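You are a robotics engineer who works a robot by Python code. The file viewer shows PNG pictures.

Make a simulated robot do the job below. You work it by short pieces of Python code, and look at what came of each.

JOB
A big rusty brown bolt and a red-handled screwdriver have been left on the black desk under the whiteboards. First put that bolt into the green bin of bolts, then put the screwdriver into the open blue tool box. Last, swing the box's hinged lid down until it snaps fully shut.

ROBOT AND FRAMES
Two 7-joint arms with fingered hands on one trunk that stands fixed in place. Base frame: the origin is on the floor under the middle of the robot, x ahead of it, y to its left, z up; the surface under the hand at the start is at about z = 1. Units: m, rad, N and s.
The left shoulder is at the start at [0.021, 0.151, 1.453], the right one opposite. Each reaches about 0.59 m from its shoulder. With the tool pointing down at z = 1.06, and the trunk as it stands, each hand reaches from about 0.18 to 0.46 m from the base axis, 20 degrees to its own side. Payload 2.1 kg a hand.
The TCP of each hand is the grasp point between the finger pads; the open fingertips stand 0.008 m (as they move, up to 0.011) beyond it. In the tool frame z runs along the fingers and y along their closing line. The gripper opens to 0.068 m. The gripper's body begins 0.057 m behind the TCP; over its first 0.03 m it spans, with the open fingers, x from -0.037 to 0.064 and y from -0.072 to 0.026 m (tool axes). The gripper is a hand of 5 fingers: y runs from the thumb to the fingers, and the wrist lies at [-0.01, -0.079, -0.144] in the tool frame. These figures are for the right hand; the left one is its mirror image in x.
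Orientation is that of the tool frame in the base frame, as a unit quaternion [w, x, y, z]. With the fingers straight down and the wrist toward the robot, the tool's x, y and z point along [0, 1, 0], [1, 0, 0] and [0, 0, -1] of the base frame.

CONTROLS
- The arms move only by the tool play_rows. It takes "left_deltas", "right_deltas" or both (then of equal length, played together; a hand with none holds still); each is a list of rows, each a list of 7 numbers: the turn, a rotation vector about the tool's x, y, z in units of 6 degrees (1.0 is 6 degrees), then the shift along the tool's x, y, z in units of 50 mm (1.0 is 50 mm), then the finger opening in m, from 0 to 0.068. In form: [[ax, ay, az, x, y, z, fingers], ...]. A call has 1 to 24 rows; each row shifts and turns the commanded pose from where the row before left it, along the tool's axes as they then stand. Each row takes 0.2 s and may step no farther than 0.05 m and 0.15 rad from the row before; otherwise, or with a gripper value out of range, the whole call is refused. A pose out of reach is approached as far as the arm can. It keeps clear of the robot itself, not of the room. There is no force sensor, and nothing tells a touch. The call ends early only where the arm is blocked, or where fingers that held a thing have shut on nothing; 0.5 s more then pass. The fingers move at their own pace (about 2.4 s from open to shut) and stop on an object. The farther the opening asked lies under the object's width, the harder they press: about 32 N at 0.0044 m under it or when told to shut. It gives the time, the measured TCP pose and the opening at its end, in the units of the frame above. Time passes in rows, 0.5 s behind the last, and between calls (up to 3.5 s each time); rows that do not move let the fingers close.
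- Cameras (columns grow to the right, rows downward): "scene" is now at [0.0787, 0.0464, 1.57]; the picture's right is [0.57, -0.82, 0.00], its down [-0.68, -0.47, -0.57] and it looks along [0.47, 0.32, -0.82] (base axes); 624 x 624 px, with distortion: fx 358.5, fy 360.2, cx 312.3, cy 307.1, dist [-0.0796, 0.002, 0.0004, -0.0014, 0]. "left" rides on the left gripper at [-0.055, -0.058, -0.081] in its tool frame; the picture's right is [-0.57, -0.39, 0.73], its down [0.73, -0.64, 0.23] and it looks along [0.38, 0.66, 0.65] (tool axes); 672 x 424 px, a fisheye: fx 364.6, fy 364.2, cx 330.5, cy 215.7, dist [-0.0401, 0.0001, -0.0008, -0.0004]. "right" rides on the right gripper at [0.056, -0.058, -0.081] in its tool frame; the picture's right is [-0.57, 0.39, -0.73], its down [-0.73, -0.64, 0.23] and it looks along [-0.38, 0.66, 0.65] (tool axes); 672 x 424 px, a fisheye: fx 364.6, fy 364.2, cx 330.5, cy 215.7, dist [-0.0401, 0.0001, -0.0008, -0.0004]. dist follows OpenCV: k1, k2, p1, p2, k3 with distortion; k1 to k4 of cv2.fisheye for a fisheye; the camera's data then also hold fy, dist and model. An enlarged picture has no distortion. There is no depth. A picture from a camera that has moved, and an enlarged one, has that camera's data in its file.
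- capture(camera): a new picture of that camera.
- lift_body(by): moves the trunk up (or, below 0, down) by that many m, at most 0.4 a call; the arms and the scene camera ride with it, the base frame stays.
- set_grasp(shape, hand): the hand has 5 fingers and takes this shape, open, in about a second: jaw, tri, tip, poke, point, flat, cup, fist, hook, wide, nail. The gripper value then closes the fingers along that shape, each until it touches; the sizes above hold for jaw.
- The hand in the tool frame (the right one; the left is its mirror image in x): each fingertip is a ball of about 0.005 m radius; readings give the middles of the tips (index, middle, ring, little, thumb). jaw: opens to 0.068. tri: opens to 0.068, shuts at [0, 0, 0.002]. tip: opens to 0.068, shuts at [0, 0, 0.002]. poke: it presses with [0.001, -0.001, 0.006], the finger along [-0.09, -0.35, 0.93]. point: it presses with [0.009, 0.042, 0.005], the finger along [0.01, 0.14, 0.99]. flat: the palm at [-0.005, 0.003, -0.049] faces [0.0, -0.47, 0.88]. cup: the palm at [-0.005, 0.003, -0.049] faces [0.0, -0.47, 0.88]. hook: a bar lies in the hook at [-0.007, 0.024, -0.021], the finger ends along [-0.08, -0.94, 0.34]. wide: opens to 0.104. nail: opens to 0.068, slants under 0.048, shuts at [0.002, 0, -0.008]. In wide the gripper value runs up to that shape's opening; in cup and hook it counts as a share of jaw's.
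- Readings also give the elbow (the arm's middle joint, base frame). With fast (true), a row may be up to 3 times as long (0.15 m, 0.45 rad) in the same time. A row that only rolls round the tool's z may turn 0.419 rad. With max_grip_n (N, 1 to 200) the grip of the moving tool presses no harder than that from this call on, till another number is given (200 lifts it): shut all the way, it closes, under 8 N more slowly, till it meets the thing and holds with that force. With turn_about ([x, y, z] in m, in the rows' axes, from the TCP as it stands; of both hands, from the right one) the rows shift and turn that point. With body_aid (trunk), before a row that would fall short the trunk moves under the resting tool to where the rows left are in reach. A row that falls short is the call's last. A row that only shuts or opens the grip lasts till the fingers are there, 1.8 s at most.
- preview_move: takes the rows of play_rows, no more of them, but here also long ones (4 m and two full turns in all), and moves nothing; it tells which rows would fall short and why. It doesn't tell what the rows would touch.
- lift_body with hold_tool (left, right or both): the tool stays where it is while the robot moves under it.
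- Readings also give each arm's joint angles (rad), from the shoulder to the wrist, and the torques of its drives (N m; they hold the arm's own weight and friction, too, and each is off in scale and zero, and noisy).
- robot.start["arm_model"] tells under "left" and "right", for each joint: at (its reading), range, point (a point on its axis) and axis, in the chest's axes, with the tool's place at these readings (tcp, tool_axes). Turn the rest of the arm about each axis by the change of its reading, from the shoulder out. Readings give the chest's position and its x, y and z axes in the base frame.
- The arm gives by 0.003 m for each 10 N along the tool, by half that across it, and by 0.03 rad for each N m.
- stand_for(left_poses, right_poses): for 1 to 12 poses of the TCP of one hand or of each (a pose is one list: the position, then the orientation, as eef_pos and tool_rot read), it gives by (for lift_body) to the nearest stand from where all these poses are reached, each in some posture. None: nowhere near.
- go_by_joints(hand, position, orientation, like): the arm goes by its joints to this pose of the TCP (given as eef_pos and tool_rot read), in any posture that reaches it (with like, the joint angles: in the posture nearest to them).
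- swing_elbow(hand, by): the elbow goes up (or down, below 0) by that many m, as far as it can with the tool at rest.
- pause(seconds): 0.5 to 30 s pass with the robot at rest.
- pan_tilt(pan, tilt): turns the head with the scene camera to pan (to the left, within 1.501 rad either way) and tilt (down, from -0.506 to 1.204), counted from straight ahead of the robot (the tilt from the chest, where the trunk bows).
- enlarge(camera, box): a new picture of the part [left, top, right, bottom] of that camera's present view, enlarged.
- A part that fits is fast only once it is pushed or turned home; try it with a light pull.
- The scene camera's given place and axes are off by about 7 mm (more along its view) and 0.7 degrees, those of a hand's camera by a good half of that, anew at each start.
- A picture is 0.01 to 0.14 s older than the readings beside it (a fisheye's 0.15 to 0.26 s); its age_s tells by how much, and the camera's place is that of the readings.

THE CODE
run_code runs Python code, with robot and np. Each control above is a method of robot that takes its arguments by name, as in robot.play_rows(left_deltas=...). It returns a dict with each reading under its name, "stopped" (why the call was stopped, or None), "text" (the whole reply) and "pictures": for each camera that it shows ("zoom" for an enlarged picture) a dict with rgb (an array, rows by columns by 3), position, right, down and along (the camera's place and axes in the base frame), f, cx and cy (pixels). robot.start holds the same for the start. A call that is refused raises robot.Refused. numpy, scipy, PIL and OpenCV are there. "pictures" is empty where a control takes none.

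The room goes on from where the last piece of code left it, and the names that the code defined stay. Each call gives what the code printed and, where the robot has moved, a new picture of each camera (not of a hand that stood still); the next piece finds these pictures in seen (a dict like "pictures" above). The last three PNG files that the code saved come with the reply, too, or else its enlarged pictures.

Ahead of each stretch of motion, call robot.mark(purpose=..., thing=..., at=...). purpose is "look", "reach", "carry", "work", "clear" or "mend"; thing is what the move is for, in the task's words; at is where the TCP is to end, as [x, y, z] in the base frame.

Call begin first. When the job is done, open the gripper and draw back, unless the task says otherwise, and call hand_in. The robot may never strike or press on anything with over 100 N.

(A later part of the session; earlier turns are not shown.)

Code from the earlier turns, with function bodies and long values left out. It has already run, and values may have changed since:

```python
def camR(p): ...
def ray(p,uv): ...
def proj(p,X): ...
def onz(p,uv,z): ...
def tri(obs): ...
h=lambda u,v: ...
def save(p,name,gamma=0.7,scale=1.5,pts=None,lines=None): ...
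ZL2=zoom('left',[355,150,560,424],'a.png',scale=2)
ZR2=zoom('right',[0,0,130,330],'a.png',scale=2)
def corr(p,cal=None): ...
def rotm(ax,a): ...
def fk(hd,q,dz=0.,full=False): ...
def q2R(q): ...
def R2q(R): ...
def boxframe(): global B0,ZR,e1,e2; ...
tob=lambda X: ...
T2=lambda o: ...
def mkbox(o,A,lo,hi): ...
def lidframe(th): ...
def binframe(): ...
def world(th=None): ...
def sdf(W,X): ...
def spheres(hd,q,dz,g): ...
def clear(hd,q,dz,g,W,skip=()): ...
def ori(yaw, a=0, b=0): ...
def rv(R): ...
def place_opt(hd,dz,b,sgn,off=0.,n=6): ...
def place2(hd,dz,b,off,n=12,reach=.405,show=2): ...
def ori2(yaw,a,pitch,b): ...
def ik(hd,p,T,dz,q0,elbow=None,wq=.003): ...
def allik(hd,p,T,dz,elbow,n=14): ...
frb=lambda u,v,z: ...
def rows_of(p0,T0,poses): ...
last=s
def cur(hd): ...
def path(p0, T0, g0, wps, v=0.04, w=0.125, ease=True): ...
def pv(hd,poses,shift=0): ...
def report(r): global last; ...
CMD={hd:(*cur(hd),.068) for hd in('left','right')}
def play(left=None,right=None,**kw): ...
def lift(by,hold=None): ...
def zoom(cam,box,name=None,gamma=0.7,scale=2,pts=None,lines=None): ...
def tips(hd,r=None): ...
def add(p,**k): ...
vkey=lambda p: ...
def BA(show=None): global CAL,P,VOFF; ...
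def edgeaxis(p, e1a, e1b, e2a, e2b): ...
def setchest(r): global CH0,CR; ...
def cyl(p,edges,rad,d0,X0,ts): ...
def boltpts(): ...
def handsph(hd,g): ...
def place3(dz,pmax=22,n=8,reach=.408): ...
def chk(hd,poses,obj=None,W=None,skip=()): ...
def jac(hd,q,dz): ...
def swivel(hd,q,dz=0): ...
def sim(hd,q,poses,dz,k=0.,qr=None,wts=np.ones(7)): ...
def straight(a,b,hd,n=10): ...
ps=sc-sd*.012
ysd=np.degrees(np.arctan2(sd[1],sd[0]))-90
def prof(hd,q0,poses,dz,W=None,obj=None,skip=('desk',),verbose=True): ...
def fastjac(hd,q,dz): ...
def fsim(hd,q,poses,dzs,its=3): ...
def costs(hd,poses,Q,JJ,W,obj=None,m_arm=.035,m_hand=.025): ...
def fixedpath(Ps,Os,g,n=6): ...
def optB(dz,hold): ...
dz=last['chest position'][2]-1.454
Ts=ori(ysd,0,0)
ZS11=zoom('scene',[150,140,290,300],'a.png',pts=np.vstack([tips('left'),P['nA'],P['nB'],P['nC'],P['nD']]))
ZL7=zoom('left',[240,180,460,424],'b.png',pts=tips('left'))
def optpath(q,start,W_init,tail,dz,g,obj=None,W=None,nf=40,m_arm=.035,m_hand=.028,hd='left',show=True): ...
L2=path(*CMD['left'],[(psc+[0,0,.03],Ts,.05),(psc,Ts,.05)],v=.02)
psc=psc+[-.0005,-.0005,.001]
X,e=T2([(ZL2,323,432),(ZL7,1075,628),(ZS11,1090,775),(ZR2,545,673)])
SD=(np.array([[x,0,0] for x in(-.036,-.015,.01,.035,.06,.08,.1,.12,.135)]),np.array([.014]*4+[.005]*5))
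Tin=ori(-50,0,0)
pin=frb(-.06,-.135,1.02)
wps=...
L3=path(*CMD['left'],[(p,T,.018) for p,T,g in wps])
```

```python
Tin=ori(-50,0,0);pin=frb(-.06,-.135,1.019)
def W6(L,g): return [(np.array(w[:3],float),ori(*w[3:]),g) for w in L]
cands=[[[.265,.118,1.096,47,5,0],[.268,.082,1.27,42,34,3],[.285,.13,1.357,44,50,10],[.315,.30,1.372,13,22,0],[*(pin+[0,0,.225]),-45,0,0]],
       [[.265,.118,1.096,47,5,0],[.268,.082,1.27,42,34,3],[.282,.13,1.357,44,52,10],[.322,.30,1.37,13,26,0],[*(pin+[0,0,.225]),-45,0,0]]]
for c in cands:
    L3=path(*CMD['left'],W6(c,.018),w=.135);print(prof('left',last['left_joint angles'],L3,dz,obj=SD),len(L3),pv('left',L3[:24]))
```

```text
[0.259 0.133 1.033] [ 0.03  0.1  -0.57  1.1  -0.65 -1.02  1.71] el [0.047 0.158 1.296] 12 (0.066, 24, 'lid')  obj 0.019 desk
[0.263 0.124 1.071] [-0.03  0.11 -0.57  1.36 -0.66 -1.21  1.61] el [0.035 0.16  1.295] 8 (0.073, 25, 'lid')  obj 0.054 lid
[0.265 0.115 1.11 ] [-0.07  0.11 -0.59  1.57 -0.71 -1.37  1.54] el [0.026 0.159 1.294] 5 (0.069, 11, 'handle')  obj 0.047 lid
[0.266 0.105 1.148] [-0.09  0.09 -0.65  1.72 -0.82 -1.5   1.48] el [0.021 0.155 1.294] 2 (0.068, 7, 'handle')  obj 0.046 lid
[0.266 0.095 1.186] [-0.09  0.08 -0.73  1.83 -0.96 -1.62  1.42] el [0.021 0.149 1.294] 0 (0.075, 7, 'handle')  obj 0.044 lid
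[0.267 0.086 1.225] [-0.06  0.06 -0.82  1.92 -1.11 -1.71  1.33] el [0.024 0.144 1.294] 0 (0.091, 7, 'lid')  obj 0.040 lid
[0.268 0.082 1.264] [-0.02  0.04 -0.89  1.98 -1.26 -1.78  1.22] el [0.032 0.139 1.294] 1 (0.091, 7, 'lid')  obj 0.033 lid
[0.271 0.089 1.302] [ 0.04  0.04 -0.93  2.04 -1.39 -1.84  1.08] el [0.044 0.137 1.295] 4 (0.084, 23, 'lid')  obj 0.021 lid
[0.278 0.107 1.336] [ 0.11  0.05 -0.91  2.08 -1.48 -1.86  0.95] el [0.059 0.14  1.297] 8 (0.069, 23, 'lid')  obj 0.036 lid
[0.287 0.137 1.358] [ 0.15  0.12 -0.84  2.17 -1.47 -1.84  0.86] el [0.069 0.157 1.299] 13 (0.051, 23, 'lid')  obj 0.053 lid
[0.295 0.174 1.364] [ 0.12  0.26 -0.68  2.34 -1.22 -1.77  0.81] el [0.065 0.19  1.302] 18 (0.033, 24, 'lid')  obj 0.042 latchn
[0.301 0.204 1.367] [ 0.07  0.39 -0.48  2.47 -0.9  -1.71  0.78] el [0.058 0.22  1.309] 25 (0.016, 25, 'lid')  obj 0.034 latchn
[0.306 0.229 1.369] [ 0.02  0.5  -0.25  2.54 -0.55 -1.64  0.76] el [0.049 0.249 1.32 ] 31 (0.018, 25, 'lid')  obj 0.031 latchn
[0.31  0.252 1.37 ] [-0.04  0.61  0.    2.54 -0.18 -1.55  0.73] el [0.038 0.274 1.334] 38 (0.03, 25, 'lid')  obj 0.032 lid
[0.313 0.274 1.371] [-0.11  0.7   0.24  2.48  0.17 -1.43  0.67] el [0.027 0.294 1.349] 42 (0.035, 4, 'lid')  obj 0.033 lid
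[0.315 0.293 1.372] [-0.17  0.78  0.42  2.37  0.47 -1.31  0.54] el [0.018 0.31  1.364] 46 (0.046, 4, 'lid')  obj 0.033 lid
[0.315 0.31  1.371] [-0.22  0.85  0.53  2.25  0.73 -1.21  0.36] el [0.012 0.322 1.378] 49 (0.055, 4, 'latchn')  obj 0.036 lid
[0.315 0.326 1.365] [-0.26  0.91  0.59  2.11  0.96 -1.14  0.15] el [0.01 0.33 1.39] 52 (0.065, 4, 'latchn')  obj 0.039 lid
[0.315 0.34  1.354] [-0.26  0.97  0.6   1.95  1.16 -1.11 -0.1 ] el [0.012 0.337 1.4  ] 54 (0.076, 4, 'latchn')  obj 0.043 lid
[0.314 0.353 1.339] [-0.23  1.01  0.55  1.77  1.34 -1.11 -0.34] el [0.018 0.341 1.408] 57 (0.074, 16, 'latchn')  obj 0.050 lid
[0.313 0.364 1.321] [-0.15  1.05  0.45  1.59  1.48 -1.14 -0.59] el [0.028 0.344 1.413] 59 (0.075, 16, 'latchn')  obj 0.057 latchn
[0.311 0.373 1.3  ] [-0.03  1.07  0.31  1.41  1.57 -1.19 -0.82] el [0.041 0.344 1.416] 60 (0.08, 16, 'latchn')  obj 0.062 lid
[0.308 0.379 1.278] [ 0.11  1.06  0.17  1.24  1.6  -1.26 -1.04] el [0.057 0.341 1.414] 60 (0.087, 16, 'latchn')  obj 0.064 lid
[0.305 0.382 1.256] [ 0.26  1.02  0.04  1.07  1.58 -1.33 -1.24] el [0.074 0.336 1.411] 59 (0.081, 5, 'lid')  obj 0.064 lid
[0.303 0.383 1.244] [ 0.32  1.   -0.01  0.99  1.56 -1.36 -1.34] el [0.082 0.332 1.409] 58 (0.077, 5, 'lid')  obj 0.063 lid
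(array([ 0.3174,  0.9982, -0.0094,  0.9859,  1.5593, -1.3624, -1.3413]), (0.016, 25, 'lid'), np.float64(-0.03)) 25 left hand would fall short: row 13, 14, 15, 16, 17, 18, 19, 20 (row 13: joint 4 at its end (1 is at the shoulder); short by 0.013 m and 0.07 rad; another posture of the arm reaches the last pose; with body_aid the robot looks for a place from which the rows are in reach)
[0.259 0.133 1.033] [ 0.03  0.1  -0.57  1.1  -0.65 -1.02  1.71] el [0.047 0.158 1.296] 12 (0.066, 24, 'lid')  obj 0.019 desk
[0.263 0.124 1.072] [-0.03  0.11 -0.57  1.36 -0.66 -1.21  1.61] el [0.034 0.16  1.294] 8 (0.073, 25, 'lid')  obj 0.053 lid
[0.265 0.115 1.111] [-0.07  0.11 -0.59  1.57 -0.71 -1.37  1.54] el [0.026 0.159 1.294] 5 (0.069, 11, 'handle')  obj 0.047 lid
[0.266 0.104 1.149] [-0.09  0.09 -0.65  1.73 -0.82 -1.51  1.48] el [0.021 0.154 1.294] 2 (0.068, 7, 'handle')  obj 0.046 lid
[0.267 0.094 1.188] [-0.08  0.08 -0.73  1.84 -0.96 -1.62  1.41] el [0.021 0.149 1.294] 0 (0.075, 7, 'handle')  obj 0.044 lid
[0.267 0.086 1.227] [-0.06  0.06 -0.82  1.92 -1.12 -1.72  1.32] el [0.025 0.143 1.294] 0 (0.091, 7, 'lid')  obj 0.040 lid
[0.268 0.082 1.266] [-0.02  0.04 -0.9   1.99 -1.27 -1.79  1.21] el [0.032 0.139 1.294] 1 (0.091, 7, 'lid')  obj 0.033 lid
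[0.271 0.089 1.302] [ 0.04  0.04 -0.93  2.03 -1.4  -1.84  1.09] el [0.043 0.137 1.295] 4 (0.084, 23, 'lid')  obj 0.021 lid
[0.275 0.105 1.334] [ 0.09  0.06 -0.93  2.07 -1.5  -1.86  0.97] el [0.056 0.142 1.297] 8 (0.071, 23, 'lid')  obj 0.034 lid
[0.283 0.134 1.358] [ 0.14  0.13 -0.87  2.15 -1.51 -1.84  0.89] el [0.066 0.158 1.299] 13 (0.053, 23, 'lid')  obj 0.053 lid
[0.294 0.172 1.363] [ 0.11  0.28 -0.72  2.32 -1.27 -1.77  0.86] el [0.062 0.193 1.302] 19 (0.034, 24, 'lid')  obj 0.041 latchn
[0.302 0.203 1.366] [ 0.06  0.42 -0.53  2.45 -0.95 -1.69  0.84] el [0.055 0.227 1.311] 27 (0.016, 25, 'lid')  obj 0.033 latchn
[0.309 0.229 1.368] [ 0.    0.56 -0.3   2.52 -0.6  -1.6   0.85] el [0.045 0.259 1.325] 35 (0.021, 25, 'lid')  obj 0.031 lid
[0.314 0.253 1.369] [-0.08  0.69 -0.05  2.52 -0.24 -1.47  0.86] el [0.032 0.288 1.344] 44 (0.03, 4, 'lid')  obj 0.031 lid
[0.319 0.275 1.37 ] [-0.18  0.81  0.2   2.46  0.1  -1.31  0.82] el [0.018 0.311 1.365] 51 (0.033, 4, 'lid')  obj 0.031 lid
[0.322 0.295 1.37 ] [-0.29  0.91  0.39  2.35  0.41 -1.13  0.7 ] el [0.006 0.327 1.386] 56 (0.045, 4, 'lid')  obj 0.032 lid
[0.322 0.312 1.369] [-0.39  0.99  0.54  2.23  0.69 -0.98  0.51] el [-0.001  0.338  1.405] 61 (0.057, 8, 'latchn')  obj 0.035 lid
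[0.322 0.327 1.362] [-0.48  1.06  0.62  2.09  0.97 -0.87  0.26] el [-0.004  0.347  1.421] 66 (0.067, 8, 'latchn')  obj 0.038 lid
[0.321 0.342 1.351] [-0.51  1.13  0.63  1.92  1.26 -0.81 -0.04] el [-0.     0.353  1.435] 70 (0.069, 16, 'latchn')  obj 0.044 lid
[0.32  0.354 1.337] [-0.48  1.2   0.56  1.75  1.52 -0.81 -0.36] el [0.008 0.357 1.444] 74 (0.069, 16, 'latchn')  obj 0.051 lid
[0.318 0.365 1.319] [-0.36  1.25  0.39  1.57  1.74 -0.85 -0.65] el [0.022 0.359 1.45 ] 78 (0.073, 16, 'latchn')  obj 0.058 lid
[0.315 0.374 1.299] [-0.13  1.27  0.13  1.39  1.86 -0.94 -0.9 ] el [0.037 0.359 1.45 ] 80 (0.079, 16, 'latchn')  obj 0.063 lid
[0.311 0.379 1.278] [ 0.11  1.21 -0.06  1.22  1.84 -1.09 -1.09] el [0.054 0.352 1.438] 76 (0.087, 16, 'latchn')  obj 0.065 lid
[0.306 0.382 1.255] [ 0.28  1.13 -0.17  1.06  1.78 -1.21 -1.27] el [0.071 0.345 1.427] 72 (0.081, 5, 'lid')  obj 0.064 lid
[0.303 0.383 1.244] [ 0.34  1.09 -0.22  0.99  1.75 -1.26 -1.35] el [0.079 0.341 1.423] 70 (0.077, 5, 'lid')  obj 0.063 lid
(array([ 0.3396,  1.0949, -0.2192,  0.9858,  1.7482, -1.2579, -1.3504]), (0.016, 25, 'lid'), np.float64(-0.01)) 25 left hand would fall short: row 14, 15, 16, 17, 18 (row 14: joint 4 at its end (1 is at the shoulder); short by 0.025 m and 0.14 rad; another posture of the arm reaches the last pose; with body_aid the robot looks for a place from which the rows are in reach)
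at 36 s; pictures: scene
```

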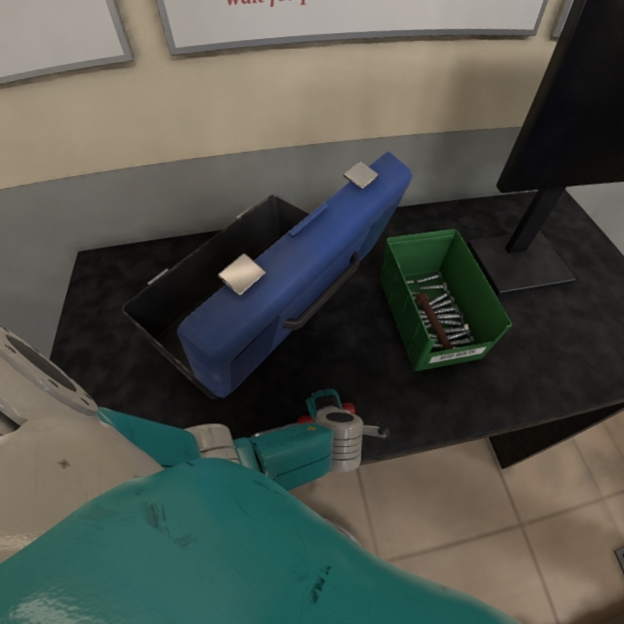

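```python
L3=path(*CMD['left'],W6([[.258,.135,1.04,45,1,0],[.265,.118,1.096,47,5,0]],.018),v=.025)
robot.mark(purpose='carry',thing='red-handled screwdriver into the open blue tool box',at=[float(x) for x in pin])
r=play(left=L3);print(last['left_fingertips'])
p,T=cur('left')
ZL12=zoom('left',[220,90,550,420],'a.png',lines=[(p+T@[-.048,0,0],p+T@[.137,0,0])])
for x4 in(.328,.335):
    c=[[.268,.08,1.27,42,34,3],[.285,.13,1.357,44,51,10],[x4,.30,1.37,13,23,0],[*(pin+[0,0,.225]),-45,0,0]]
    L4=path(*CMD['left'],W6(c,.018),w=.13);print(prof('left',last['left_joint angles'],L4,dz,obj=SD,verbose=x4>.33),len(L4),pv('left',L4[:24]))
```

```text
t 37.9 stopped None dz 0.059
  left [0.2662, 0.1187, 1.0975] g 0.0177 q [-0.021, 0.168, -0.651, 1.511, -0.628, -1.361, 1.62] el [0.037, 0.1708, 1.2909] tq [2.84, -0.55, 0.58, 1.78, -0.36, 0.0, -0.02] (0.066, 25, 'lid')
  right [0.3774, -0.102, 1.4295] g 0.0391 q [1.161, 0.963, -0.894, 1.894, -1.738, 1.037, -2.662] el [0.1601, -0.3204, 1.4703] tq [4.88, 1.15, 2.45, 0.24, -0.01, -0.26, 0.02] (0.3, 0, 'lid')
  err left [0.0012 0.0007 0.0015] [-0.16 -0.2   0.39]
[[-0.0028, 0.015, 0.003], [0.0075, 0.0159, 0.0024], [0.0176, 0.014, 0.0005], [0.0275, 0.01, -0.008], [0.0007, -0.016, 0.0017]]
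(array([ 0.3273,  1.0637, -0.1465,  0.9859,  1.686 , -1.2917, -1.3451]), (0.007, 25, 'lid'), np.float64(0.01)) 24 every row is in reach
[0.265 0.109 1.113] [-0.03  0.15 -0.69  1.57 -0.69 -1.42  1.6 ] el [0.032 0.166 1.295] 9 (0.073, 24, 'lid')  obj 0.050 lid
[0.265 0.094 1.149] [-0.04  0.13 -0.76  1.7  -0.81 -1.55  1.55] el [0.029 0.16  1.294] 6 (0.078, 7, 'handle')  obj 0.053 lid
[0.266 0.085 1.187] [-0.03  0.11 -0.83  1.81 -0.94 -1.67  1.47] el [0.031 0.155 1.294] 4 (0.085, 7, 'handle')  obj 0.051 lid
[0.267 0.081 1.226] [-0.    0.1  -0.9   1.9  -1.07 -1.78  1.37] el [0.036 0.15  1.294] 5 (0.084, 23, 'lid')  obj 0.044 lid
[0.268 0.08  1.265] [ 0.05  0.08 -0.96  1.98 -1.21 -1.87  1.24] el [0.045 0.147 1.295] 6 (0.077, 23, 'lid')  obj 0.035 lid
[0.271 0.087 1.3  ] [ 0.11  0.08 -1.    2.03 -1.34 -1.93  1.11] el [0.057 0.145 1.297] 9 (0.068, 23, 'lid')  obj 0.023 lid
[0.276 0.103 1.332] [ 0.17  0.1  -0.99  2.07 -1.43 -1.96  0.98] el [0.071 0.15  1.3  ] 13 (0.054, 23, 'lid')  obj 0.033 lid
[0.285 0.13  1.357] [ 0.22  0.17 -0.94  2.13 -1.45 -1.95  0.89] el [0.083 0.165 1.303] 18 (0.035, 23, 'lid')  obj 0.053 lid
[0.297 0.167 1.362] [ 0.2   0.31 -0.79  2.28 -1.24 -1.87  0.88] el [0.08  0.198 1.308] 24 (0.019, 24, 'lid')  obj 0.042 lid
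[0.308 0.197 1.365] [ 0.16  0.44 -0.61  2.4  -0.95 -1.79  0.88] el [0.074 0.23  1.316] 30 (0.007, 25, 'lid')  obj 0.036 latchn
[0.316 0.222 1.367] [ 0.11  0.57 -0.41  2.47 -0.63 -1.7   0.88] el [0.065 0.258 1.328] 37 (0.01, 25, 'lid')  obj 0.031 lid
[0.323 0.244 1.368] [ 0.05  0.69 -0.19  2.48 -0.3  -1.59  0.89] el [0.054 0.284 1.343] 43 (0.021, 25, 'lid')  obj 0.030 lid
[0.329 0.265 1.369] [-0.02  0.8   0.02  2.43  0.01 -1.44  0.86] el [0.042 0.306 1.361] 49 (0.031, 4, 'lid')  obj 0.030 lid
[0.333 0.284 1.37 ] [-0.1   0.89  0.2   2.34  0.3  -1.28  0.77] el [0.032 0.322 1.379] 53 (0.039, 4, 'lid')  obj 0.031 lid
[0.335 0.301 1.37 ] [-0.18  0.97  0.35  2.24  0.56 -1.14  0.63] el [0.023 0.335 1.396] 57 (0.051, 4, 'lid')  obj 0.033 lid
[0.335 0.317 1.367] [-0.25  1.04  0.44  2.12  0.8  -1.02  0.42] el [0.017 0.343 1.411] 61 (0.063, 4, 'lid')  obj 0.037 lid
[0.334 0.331 1.359] [-0.3   1.1   0.48  1.98  1.05 -0.93  0.18] el [0.016 0.349 1.423] 65 (0.074, 4, 'lid')  obj 0.040 lid
[0.333 0.345 1.348] [-0.3   1.15  0.46  1.82  1.29 -0.9  -0.1 ] el [0.019 0.353 1.433] 68 (0.073, 16, 'latchn')  obj 0.046 lid
[0.33  0.356 1.333] [-0.23  1.19  0.37  1.66  1.5  -0.91 -0.39] el [0.027 0.355 1.438] 70 (0.072, 16, 'latchn')  obj 0.053 lid
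[0.326 0.366 1.316] [-0.1   1.2   0.23  1.49  1.65 -0.98 -0.65] el [0.038 0.355 1.438] 71 (0.074, 16, 'latchn')  obj 0.060 lid
[0.322 0.374 1.297] [ 0.06  1.17  0.09  1.33  1.71 -1.08 -0.88] el [0.05  0.351 1.433] 70 (0.08, 16, 'latchn')  obj 0.063 lid
[0.315 0.379 1.276] [ 0.19  1.13 -0.02  1.18  1.71 -1.19 -1.08] el [0.063 0.346 1.426] 67 (0.087, 16, 'latchn')  obj 0.065 lid
[0.308 0.382 1.255] [ 0.29  1.08 -0.1   1.04  1.69 -1.27 -1.26] el [0.075 0.34  1.42 ] 66 (0.081, 5, 'lid')  obj 0.064 lid
[0.303 0.383 1.244] [ 0.33  1.06 -0.13  0.99  1.67 -1.3  -1.34] el [0.08  0.337 1.417] 65 (0.077, 5, 'lid')  obj 0.063 lid
(array([ 0.325 ,  1.0556, -0.1285,  0.9859,  1.6701, -1.3005, -1.3442]), (0.007, 25, 'lid'), np.float64(0.04)) 24 every row is in reach
at 38 s; pictures: scene, left, a.png
```

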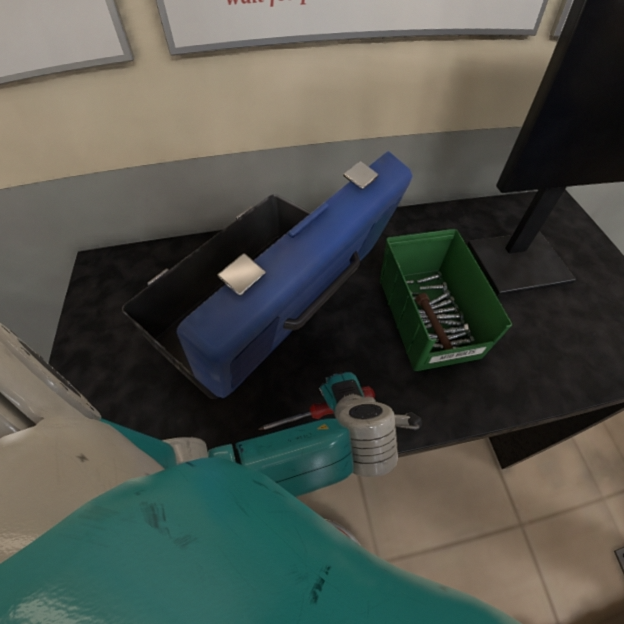

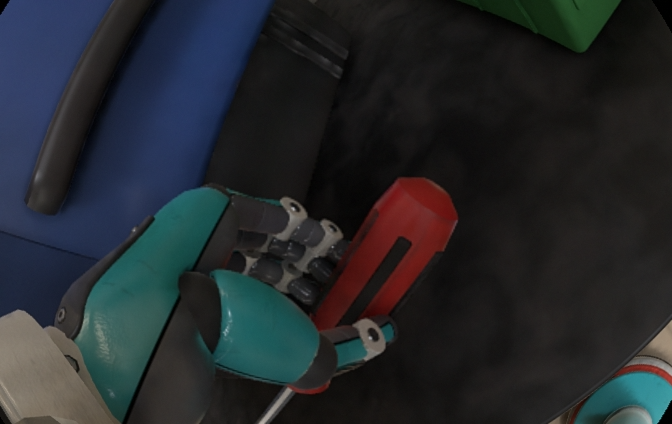

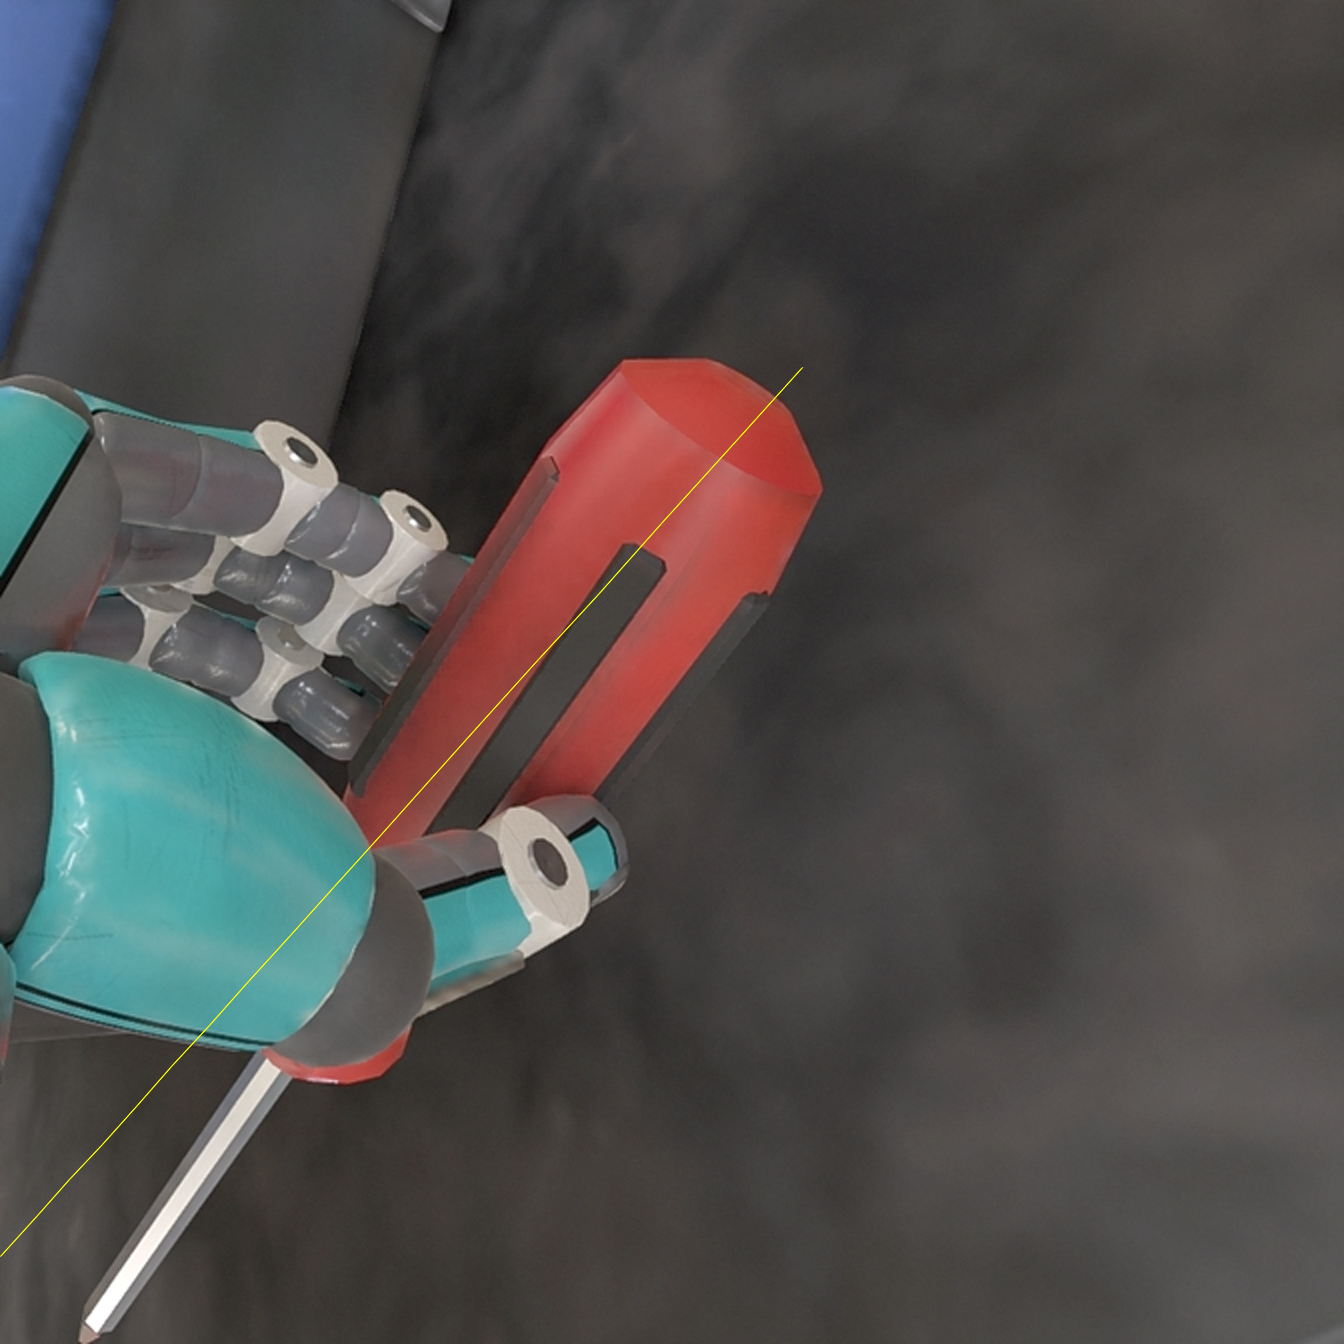

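```python
ZS13=zoom('scene',[250,340,400,490],'a.png',lines=[(p+T@[-.048,0,0],p+T@[.137,0,0])])
ZR12=zoom('right',[0,190,70,370],'b.png',lines=[(p+T@[-.048,0,0],p+T@[.137,0,0])])
```

```text
at 38 s; pictures: a.png, b.png
```

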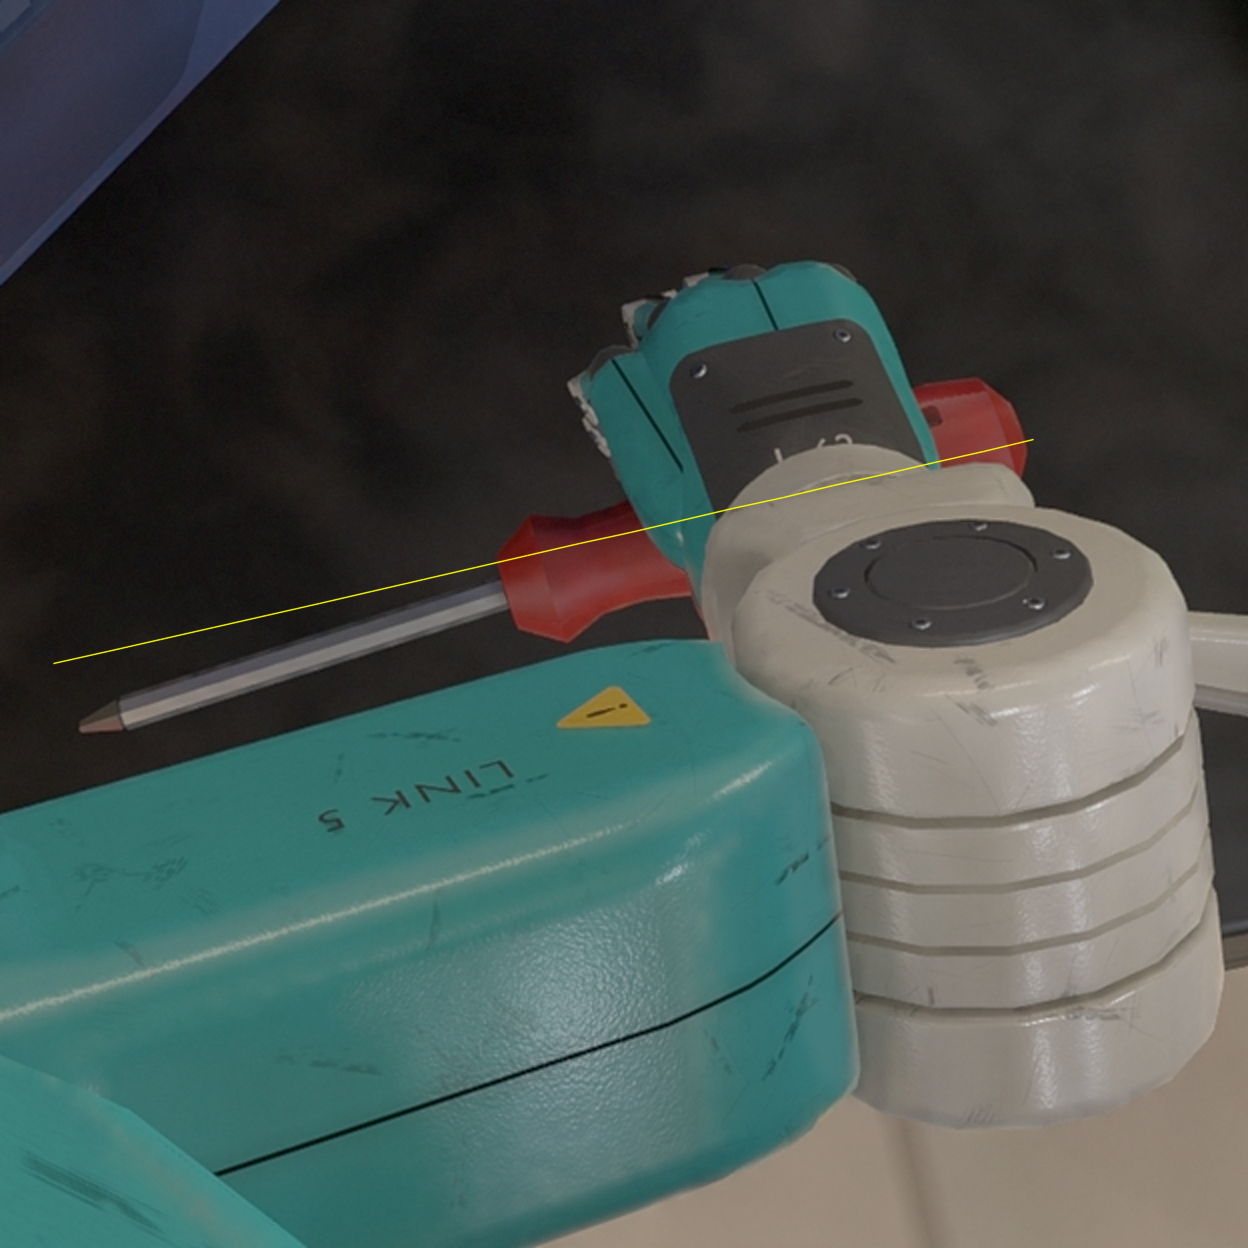

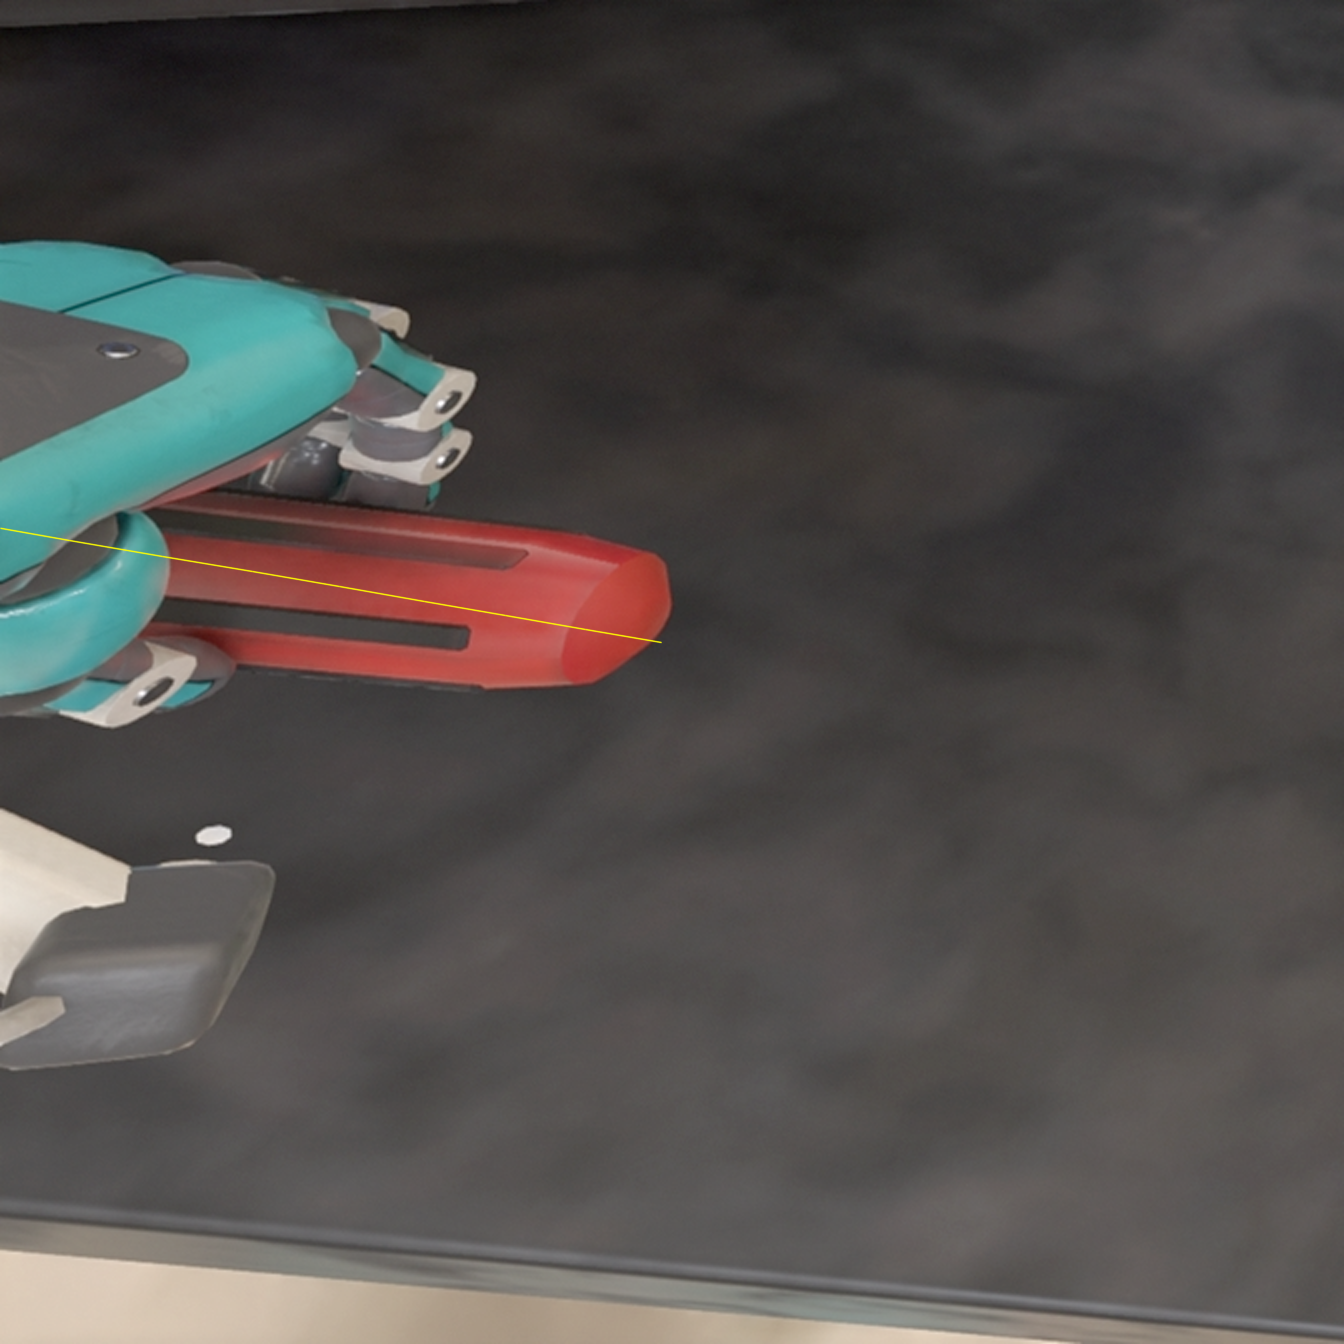

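```python
X,e=T2([(ZS13,80,728),(ZL12,82,1343)]);print((X-p)@T,e)
X2,e=T2([(ZR12,468,637),(ZL12,645,556)]);print((X2-p)@T,e)
for zz,uv in((ZS13,(80,728)),(ZL12,(82,1343))):
    o,d=ray(corr(zz),h(*uv));o=(o-p)@T;d=d@T
    print([ (o+d*(z-o[2])/d[2]).round(4) for z in(0,.01,.02,.03)])
```

```text
[ 0.1358 -0.0088  0.0185] [0.0007, 0.0007]
[-0.0287 -0.0061 -0.0071] [0.0007, 0.0007]
[array([ 0.1339, -0.0122,  0.    ]), array([ 0.1349, -0.01  ,  0.01  ]), array([ 0.1358, -0.0077,  0.02  ]), array([ 0.1368, -0.0054,  0.03  ])]
[array([ 0.1019, -0.0182,  0.    ]), array([ 0.1201, -0.0135,  0.01  ]), array([ 0.1383, -0.0089,  0.02  ]), array([ 0.1565, -0.0042,  0.03  ])]
at 38 s; pictures: none, as the robot has not moved
```

```python
def sdobj(tip):
    d=np.array(tip)/np.linalg.norm(tip);return (np.array([x*d for x in(-.036,-.015,.01,.035,.06,.08,.1,.12,.135)]),np.array([.014]*4+[.005]*5))
SD=sdobj([.136,-.009,.022])
wps=optpath(last['left_joint angles'],[*CMD['left'][0],47,5,0],[[.255,.08,1.27,42,34,8],[.285,.13,1.357,44,51,15],[.33,.30,1.37,13,23,8]],[[*(pin+[0,0,.225]),-48,0,8]],dz,.021,obj=SD,m_arm=.028,m_hand=.028)
L4=path(*CMD['left'],[(p_,T_,.015) for p_,T_,g in wps],w=.13);print(prof('left',last['left_joint angles'],L4,dz,obj=SD),len(L4),pv('left',L4[:24]))
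```

```text
cost 0.17
[[  0.265   0.118   1.096  47.      5.      0.   ]
 [  0.232   0.069   1.263  40.424  43.962   1.336]
 [  0.275   0.115   1.361  40.348  51.662  14.708]
 [  0.335   0.325   1.363  10.173  24.401   5.365]
 [  0.303   0.383   1.244 -48.      0.      8.   ]]
[0.259 0.11  1.106] [-0.06  0.16 -0.7   1.55 -0.72 -1.4   1.65] el [0.027 0.167 1.295] 9 (0.077, 11, 'handle')  obj 0.064 lid
[0.249 0.095 1.128] [-0.11  0.15 -0.79  1.63 -0.9  -1.47  1.69] el [0.015 0.163 1.294] 3 (0.086, 7, 'handle')  obj 0.068 lid
[0.241 0.084 1.153] [-0.14  0.13 -0.87  1.69 -1.06 -1.56  1.71] el [0.007 0.159 1.294] -2 (0.096, 7, 'handle')  obj 0.070 lid
[0.236 0.075 1.182] [-0.15  0.12 -0.95  1.74 -1.22 -1.65  1.68] el [0.003 0.155 1.295] -5 (0.107, 7, 'handle')  obj 0.068 lid
[0.233 0.07  1.218] [-0.14  0.11 -1.02  1.8  -1.37 -1.74  1.59] el [0.003 0.151 1.295] -6 (0.113, 23, 'lid')  obj 0.060 lid
[0.232 0.069 1.257] [-0.12  0.09 -1.07  1.9  -1.5  -1.81  1.4 ] el [0.007 0.147 1.294] -5 (0.111, 23, 'lid')  obj 0.048 lid
[0.239 0.074 1.296] [-0.07  0.06 -1.06  2.   -1.59 -1.84  1.18] el [0.018 0.141 1.294] -2 (0.104, 23, 'lid')  obj 0.033 lid
[0.253 0.088 1.331] [ 0.01  0.03 -1.01  2.06 -1.63 -1.85  0.98] el [0.036 0.133 1.295] 2 (0.092, 23, 'lid')  obj 0.023 lid
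[0.271 0.109 1.359] [ 0.1   0.02 -0.92  2.1  -1.63 -1.83  0.83] el [0.057 0.133 1.297] 6 (0.075, 23, 'lid')  obj 0.044 lid
[0.288 0.144 1.362] [ 0.11  0.13 -0.79  2.2  -1.46 -1.76  0.8 ] el [0.061 0.159 1.298] 11 (0.057, 23, 'lid')  obj 0.037 latchn
[0.301 0.182 1.362] [ 0.08  0.27 -0.62  2.34 -1.18 -1.68  0.77] el [0.058 0.193 1.301] 18 (0.035, 25, 'lid')  obj 0.024 latchn
[0.312 0.218 1.363] [ 0.04  0.41 -0.39  2.44 -0.82 -1.6   0.75] el [0.052 0.228 1.311] 26 (0.012, 25, 'lid')  obj 0.024 lid
[0.32  0.251 1.363] [-0.02  0.56 -0.14  2.46 -0.44 -1.5   0.74] el [0.042 0.262 1.326] 36 (0.019, 25, 'lid')  obj 0.024 lid
[0.327 0.28  1.363] [-0.08  0.69  0.09  2.41 -0.09 -1.36  0.71] el [0.032 0.29  1.346] 43 (0.031, 4, 'lid')  obj 0.027 lid
[0.333 0.306 1.363] [-0.15  0.81  0.28  2.3   0.24 -1.21  0.62] el [0.023 0.312 1.367] 50 (0.05, 4, 'lid')  obj 0.032 lid
[0.335 0.325 1.363] [-0.22  0.92  0.4   2.18  0.52 -1.08  0.48] el [0.016 0.329 1.387] 55 (0.067, 8, 'latchn')  obj 0.042 lid
[0.335 0.337 1.361] [-0.28  1.01  0.47  2.07  0.77 -0.97  0.3 ] el [0.013 0.34  1.405] 60 (0.066, 16, 'latchn')  obj 0.048 lid
[0.334 0.348 1.354] [-0.33  1.08  0.5   1.94  1.01 -0.89  0.08] el [0.012 0.348 1.42 ] 64 (0.064, 16, 'latchn')  obj 0.053 lid
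[0.333 0.358 1.343] [-0.33  1.14  0.48  1.81  1.25 -0.84 -0.18] el [0.016 0.353 1.431] 68 (0.063, 16, 'latchn')  obj 0.058 lid
[0.331 0.366 1.328] [-0.28  1.18  0.4   1.67  1.45 -0.85 -0.46] el [0.022 0.355 1.437] 71 (0.064, 16, 'latchn')  obj 0.062 lid
[0.328 0.373 1.312] [-0.18  1.2   0.27  1.53  1.6  -0.9  -0.71] el [0.031 0.355 1.438] 73 (0.067, 16, 'latchn')  obj 0.065 lid
[0.323 0.378 1.293] [-0.06  1.18  0.15  1.4   1.68 -0.98 -0.94] el [0.041 0.352 1.433] 72 (0.074, 16, 'latchn')  obj 0.066 lid
[0.316 0.381 1.274] [ 0.04  1.15  0.06  1.29  1.7  -1.06 -1.13] el [0.05  0.349 1.426] 71 (0.082, 16, 'latchn')  obj 0.066 lid
[0.308 0.382 1.254] [ 0.11  1.11 -0.01  1.2   1.7  -1.13 -1.31] el [0.057 0.345 1.42 ] 70 (0.078, 5, 'lid')  obj 0.064 lid
[0.303 0.383 1.244] [ 0.13  1.09 -0.03  1.16  1.69 -1.16 -1.39] el [0.059 0.343 1.417] 70 (0.074, 5, 'lid')  obj 0.063 lid
(array([ 0.1333,  1.0944, -0.0349,  1.1605,  1.6935, -1.1615, -1.3866]), (0.012, 25, 'lid'), np.float64(0.06)) 25 left hand would fall short: row 6, 21, 22, 23, 24 (row 6: the arm would meet the robot's body; short by 0.026 m and 0.07 rad; another posture of the arm reaches the last pose; with body_aid the robot looks for a place from which the rows are in reach)
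at 38 s; pictures: scene
```

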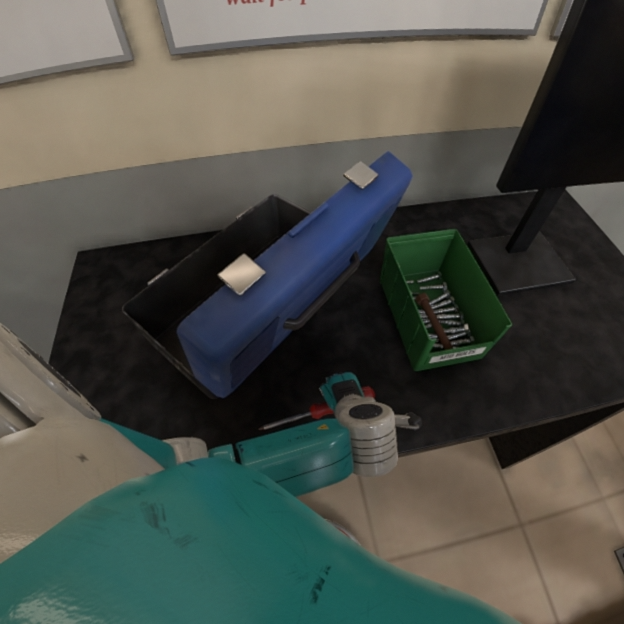

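```python
La=path(*CMD['left'],W6([[.26,.075,1.265,40,35,4],[.28,.112,1.361,40,51,14]],.015),w=.13)
Lb=path(*La[-1],W6([[.335,.325,1.367,10,24,6],[*(pin+[0,0,.225]),-48,0,6]],.015),w=.13)
print(prof('left',last['left_joint angles'],La+Lb,dz,obj=SD),len(La),len(Lb));txt=pv('left',(La+Lb)[:24]);print(txt)
if pv('left',La).startswith('every') and pv('left',La+Lb[:10]).startswith('every'):
    robot.mark(purpose='carry',thing='red-handled screwdriver into the open blue tool box',at=[float(x) for x in pin])
    r=play(left=La);print(last['left_fingertips']);p,T=cur('left')
    ln=[(p+T@SD[0][0],p+T@SD[0][-1])]
    ZL13=zoom('left',[220,120,550,424],'a.png',lines=ln)
    ZS14=zoom('scene',[200,130,460,390],'b.png',lines=ln)
```

```text
[0.264 0.109 1.111] [-0.04  0.16 -0.69  1.57 -0.7  -1.42  1.61] el [0.031 0.167 1.295] 9 (0.074, 11, 'handle')  obj 0.061 lid
[0.262 0.094 1.143] [-0.06  0.14 -0.77  1.69 -0.82 -1.53  1.58] el [0.026 0.162 1.294] 6 (0.08, 7, 'handle')  obj 0.063 lid
[0.261 0.084 1.177] [-0.06  0.12 -0.84  1.79 -0.95 -1.64  1.51] el [0.025 0.157 1.294] 3 (0.086, 7, 'handle')  obj 0.060 lid
[0.26  0.078 1.212] [-0.04  0.1  -0.91  1.87 -1.08 -1.74  1.42] el [0.028 0.152 1.294] 3 (0.09, 23, 'lid')  obj 0.054 lid
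[0.26  0.075 1.247] [-0.    0.09 -0.97  1.94 -1.21 -1.82  1.31] el [0.034 0.148 1.294] 4 (0.087, 23, 'lid')  obj 0.045 lid
[0.261 0.077 1.283] [ 0.04  0.08 -1.02  2.   -1.33 -1.89  1.16] el [0.043 0.144 1.295] 6 (0.08, 23, 'lid')  obj 0.033 lid
[0.267 0.087 1.316] [ 0.11  0.07 -1.02  2.05 -1.43 -1.93  1.02] el [0.057 0.143 1.297] 9 (0.069, 23, 'lid')  obj 0.016 lid
[0.276 0.103 1.346] [ 0.18  0.08 -0.99  2.09 -1.49 -1.94  0.88] el [0.073 0.146 1.3  ] 13 (0.055, 23, 'lid')  obj 0.030 lid
[0.28  0.112 1.361] [ 0.22  0.09 -0.97  2.1  -1.52 -1.94  0.82] el [0.081 0.148 1.302] 15 (0.047, 23, 'lid')  obj 0.045 lid
[0.286 0.131 1.362] [ 0.2   0.17 -0.91  2.2  -1.41 -1.9   0.8 ] el [0.079 0.166 1.302] 17 (0.037, 23, 'lid')  obj 0.039 lid
[0.297 0.169 1.364] [ 0.17  0.32 -0.74  2.37 -1.14 -1.82  0.79] el [0.074 0.202 1.307] 23 (0.021, 24, 'lid')  obj 0.025 latchn
[0.308 0.206 1.365] [ 0.11  0.49 -0.5   2.47 -0.8  -1.73  0.8 ] el [0.065 0.241 1.319] 32 (0.008, 25, 'lid')  obj 0.025 latchn
[0.318 0.244 1.366] [ 0.03  0.66 -0.22  2.48 -0.4  -1.58  0.83] el [0.05  0.278 1.339] 42 (0.021, 25, 'lid')  obj 0.027 lid
[0.327 0.279 1.367] [-0.08  0.81  0.06  2.41 -0.03 -1.39  0.82] el [0.034 0.308 1.363] 50 (0.033, 4, 'lid')  obj 0.031 lid
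[0.333 0.308 1.367] [-0.18  0.93  0.27  2.3   0.28 -1.19  0.72] el [0.022 0.328 1.386] 57 (0.054, 4, 'lid')  obj 0.036 lid
[0.335 0.326 1.367] [-0.27  1.02  0.4   2.18  0.54 -1.04  0.57] el [0.015 0.34  1.406] 62 (0.07, 8, 'latchn')  obj 0.045 lid
[0.335 0.338 1.364] [-0.34  1.1   0.48  2.07  0.78 -0.93  0.37] el [0.012 0.349 1.423] 66 (0.069, 16, 'latchn')  obj 0.050 lid
[0.334 0.348 1.357] [-0.4   1.17  0.52  1.94  1.03 -0.85  0.14] el [0.012 0.355 1.437] 70 (0.067, 16, 'latchn')  obj 0.055 lid
[0.333 0.358 1.346] [-0.41  1.22  0.49  1.81  1.28 -0.8  -0.14] el [0.016 0.358 1.448] 74 (0.067, 16, 'latchn')  obj 0.058 lid
[0.331 0.366 1.331] [-0.36  1.27  0.39  1.67  1.51 -0.79 -0.43] el [0.023 0.361 1.455] 78 (0.067, 16, 'latchn')  obj 0.063 lid
[0.328 0.372 1.314] [-0.22  1.3   0.22  1.53  1.7  -0.83 -0.71] el [0.033 0.361 1.456] 80 (0.07, 16, 'latchn')  obj 0.066 lid
[0.323 0.377 1.296] [-0.04  1.26  0.06  1.39  1.77 -0.93 -0.94] el [0.043 0.357 1.447] 78 (0.076, 16, 'latchn')  obj 0.067 lid
[0.316 0.381 1.275] [ 0.09  1.2  -0.04  1.26  1.78 -1.04 -1.13] el [0.053 0.352 1.436] 75 (0.084, 16, 'latchn')  obj 0.067 lid
[0.308 0.382 1.255] [ 0.17  1.14 -0.11  1.16  1.77 -1.13 -1.31] el [0.061 0.347 1.427] 73 (0.079, 5, 'lid')  obj 0.065 lid
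[0.303 0.383 1.244] [ 0.2   1.12 -0.14  1.11  1.75 -1.17 -1.4 ] el [0.065 0.344 1.423] 73 (0.075, 5, 'lid')  obj 0.063 lid
(array([ 0.2006,  1.1217, -0.1367,  1.1104,  1.7546, -1.1676, -1.3961]), (0.008, 25, 'lid'), np.float64(0.03)) 9 16
every row is in reach
t 40.2 stopped None dz 0.058
  left [0.2828, 0.113, 1.362] g 0.0158 q [0.129, 0.03, -0.887, 2.119, -1.576, -1.813, 0.808] el [0.0634, 0.1388, 1.2966] tq [2.49, -1.17, 0.23, 1.5, -0.35, 0.16, 0.04] (0.068, 23, 'lid')
  right [0.3775, -0.1019, 1.4294] g 0.0391 q [1.161, 0.962, -0.895, 1.895, -1.74, 1.037, -2.66] el [0.1601, -0.3204, 1.4703] tq [4.51, 1.81, 2.63, 0.57, 0.04, -0.3, 0.01] (0.299, 0, 'lid')
  err left [0.0028 0.001  0.001 ] [-0.11 -0.08 -0.06]
[[-0.0042, 0.012, 0.0027], [0.0067, 0.0118, 0.0026], [0.0176, 0.0134, 0.0002], [0.0288, 0.0137, -0.0077], [0.0001, -0.0128, 0.0027]]
at 40 s; pictures: scene, left, a.png, b.png
```

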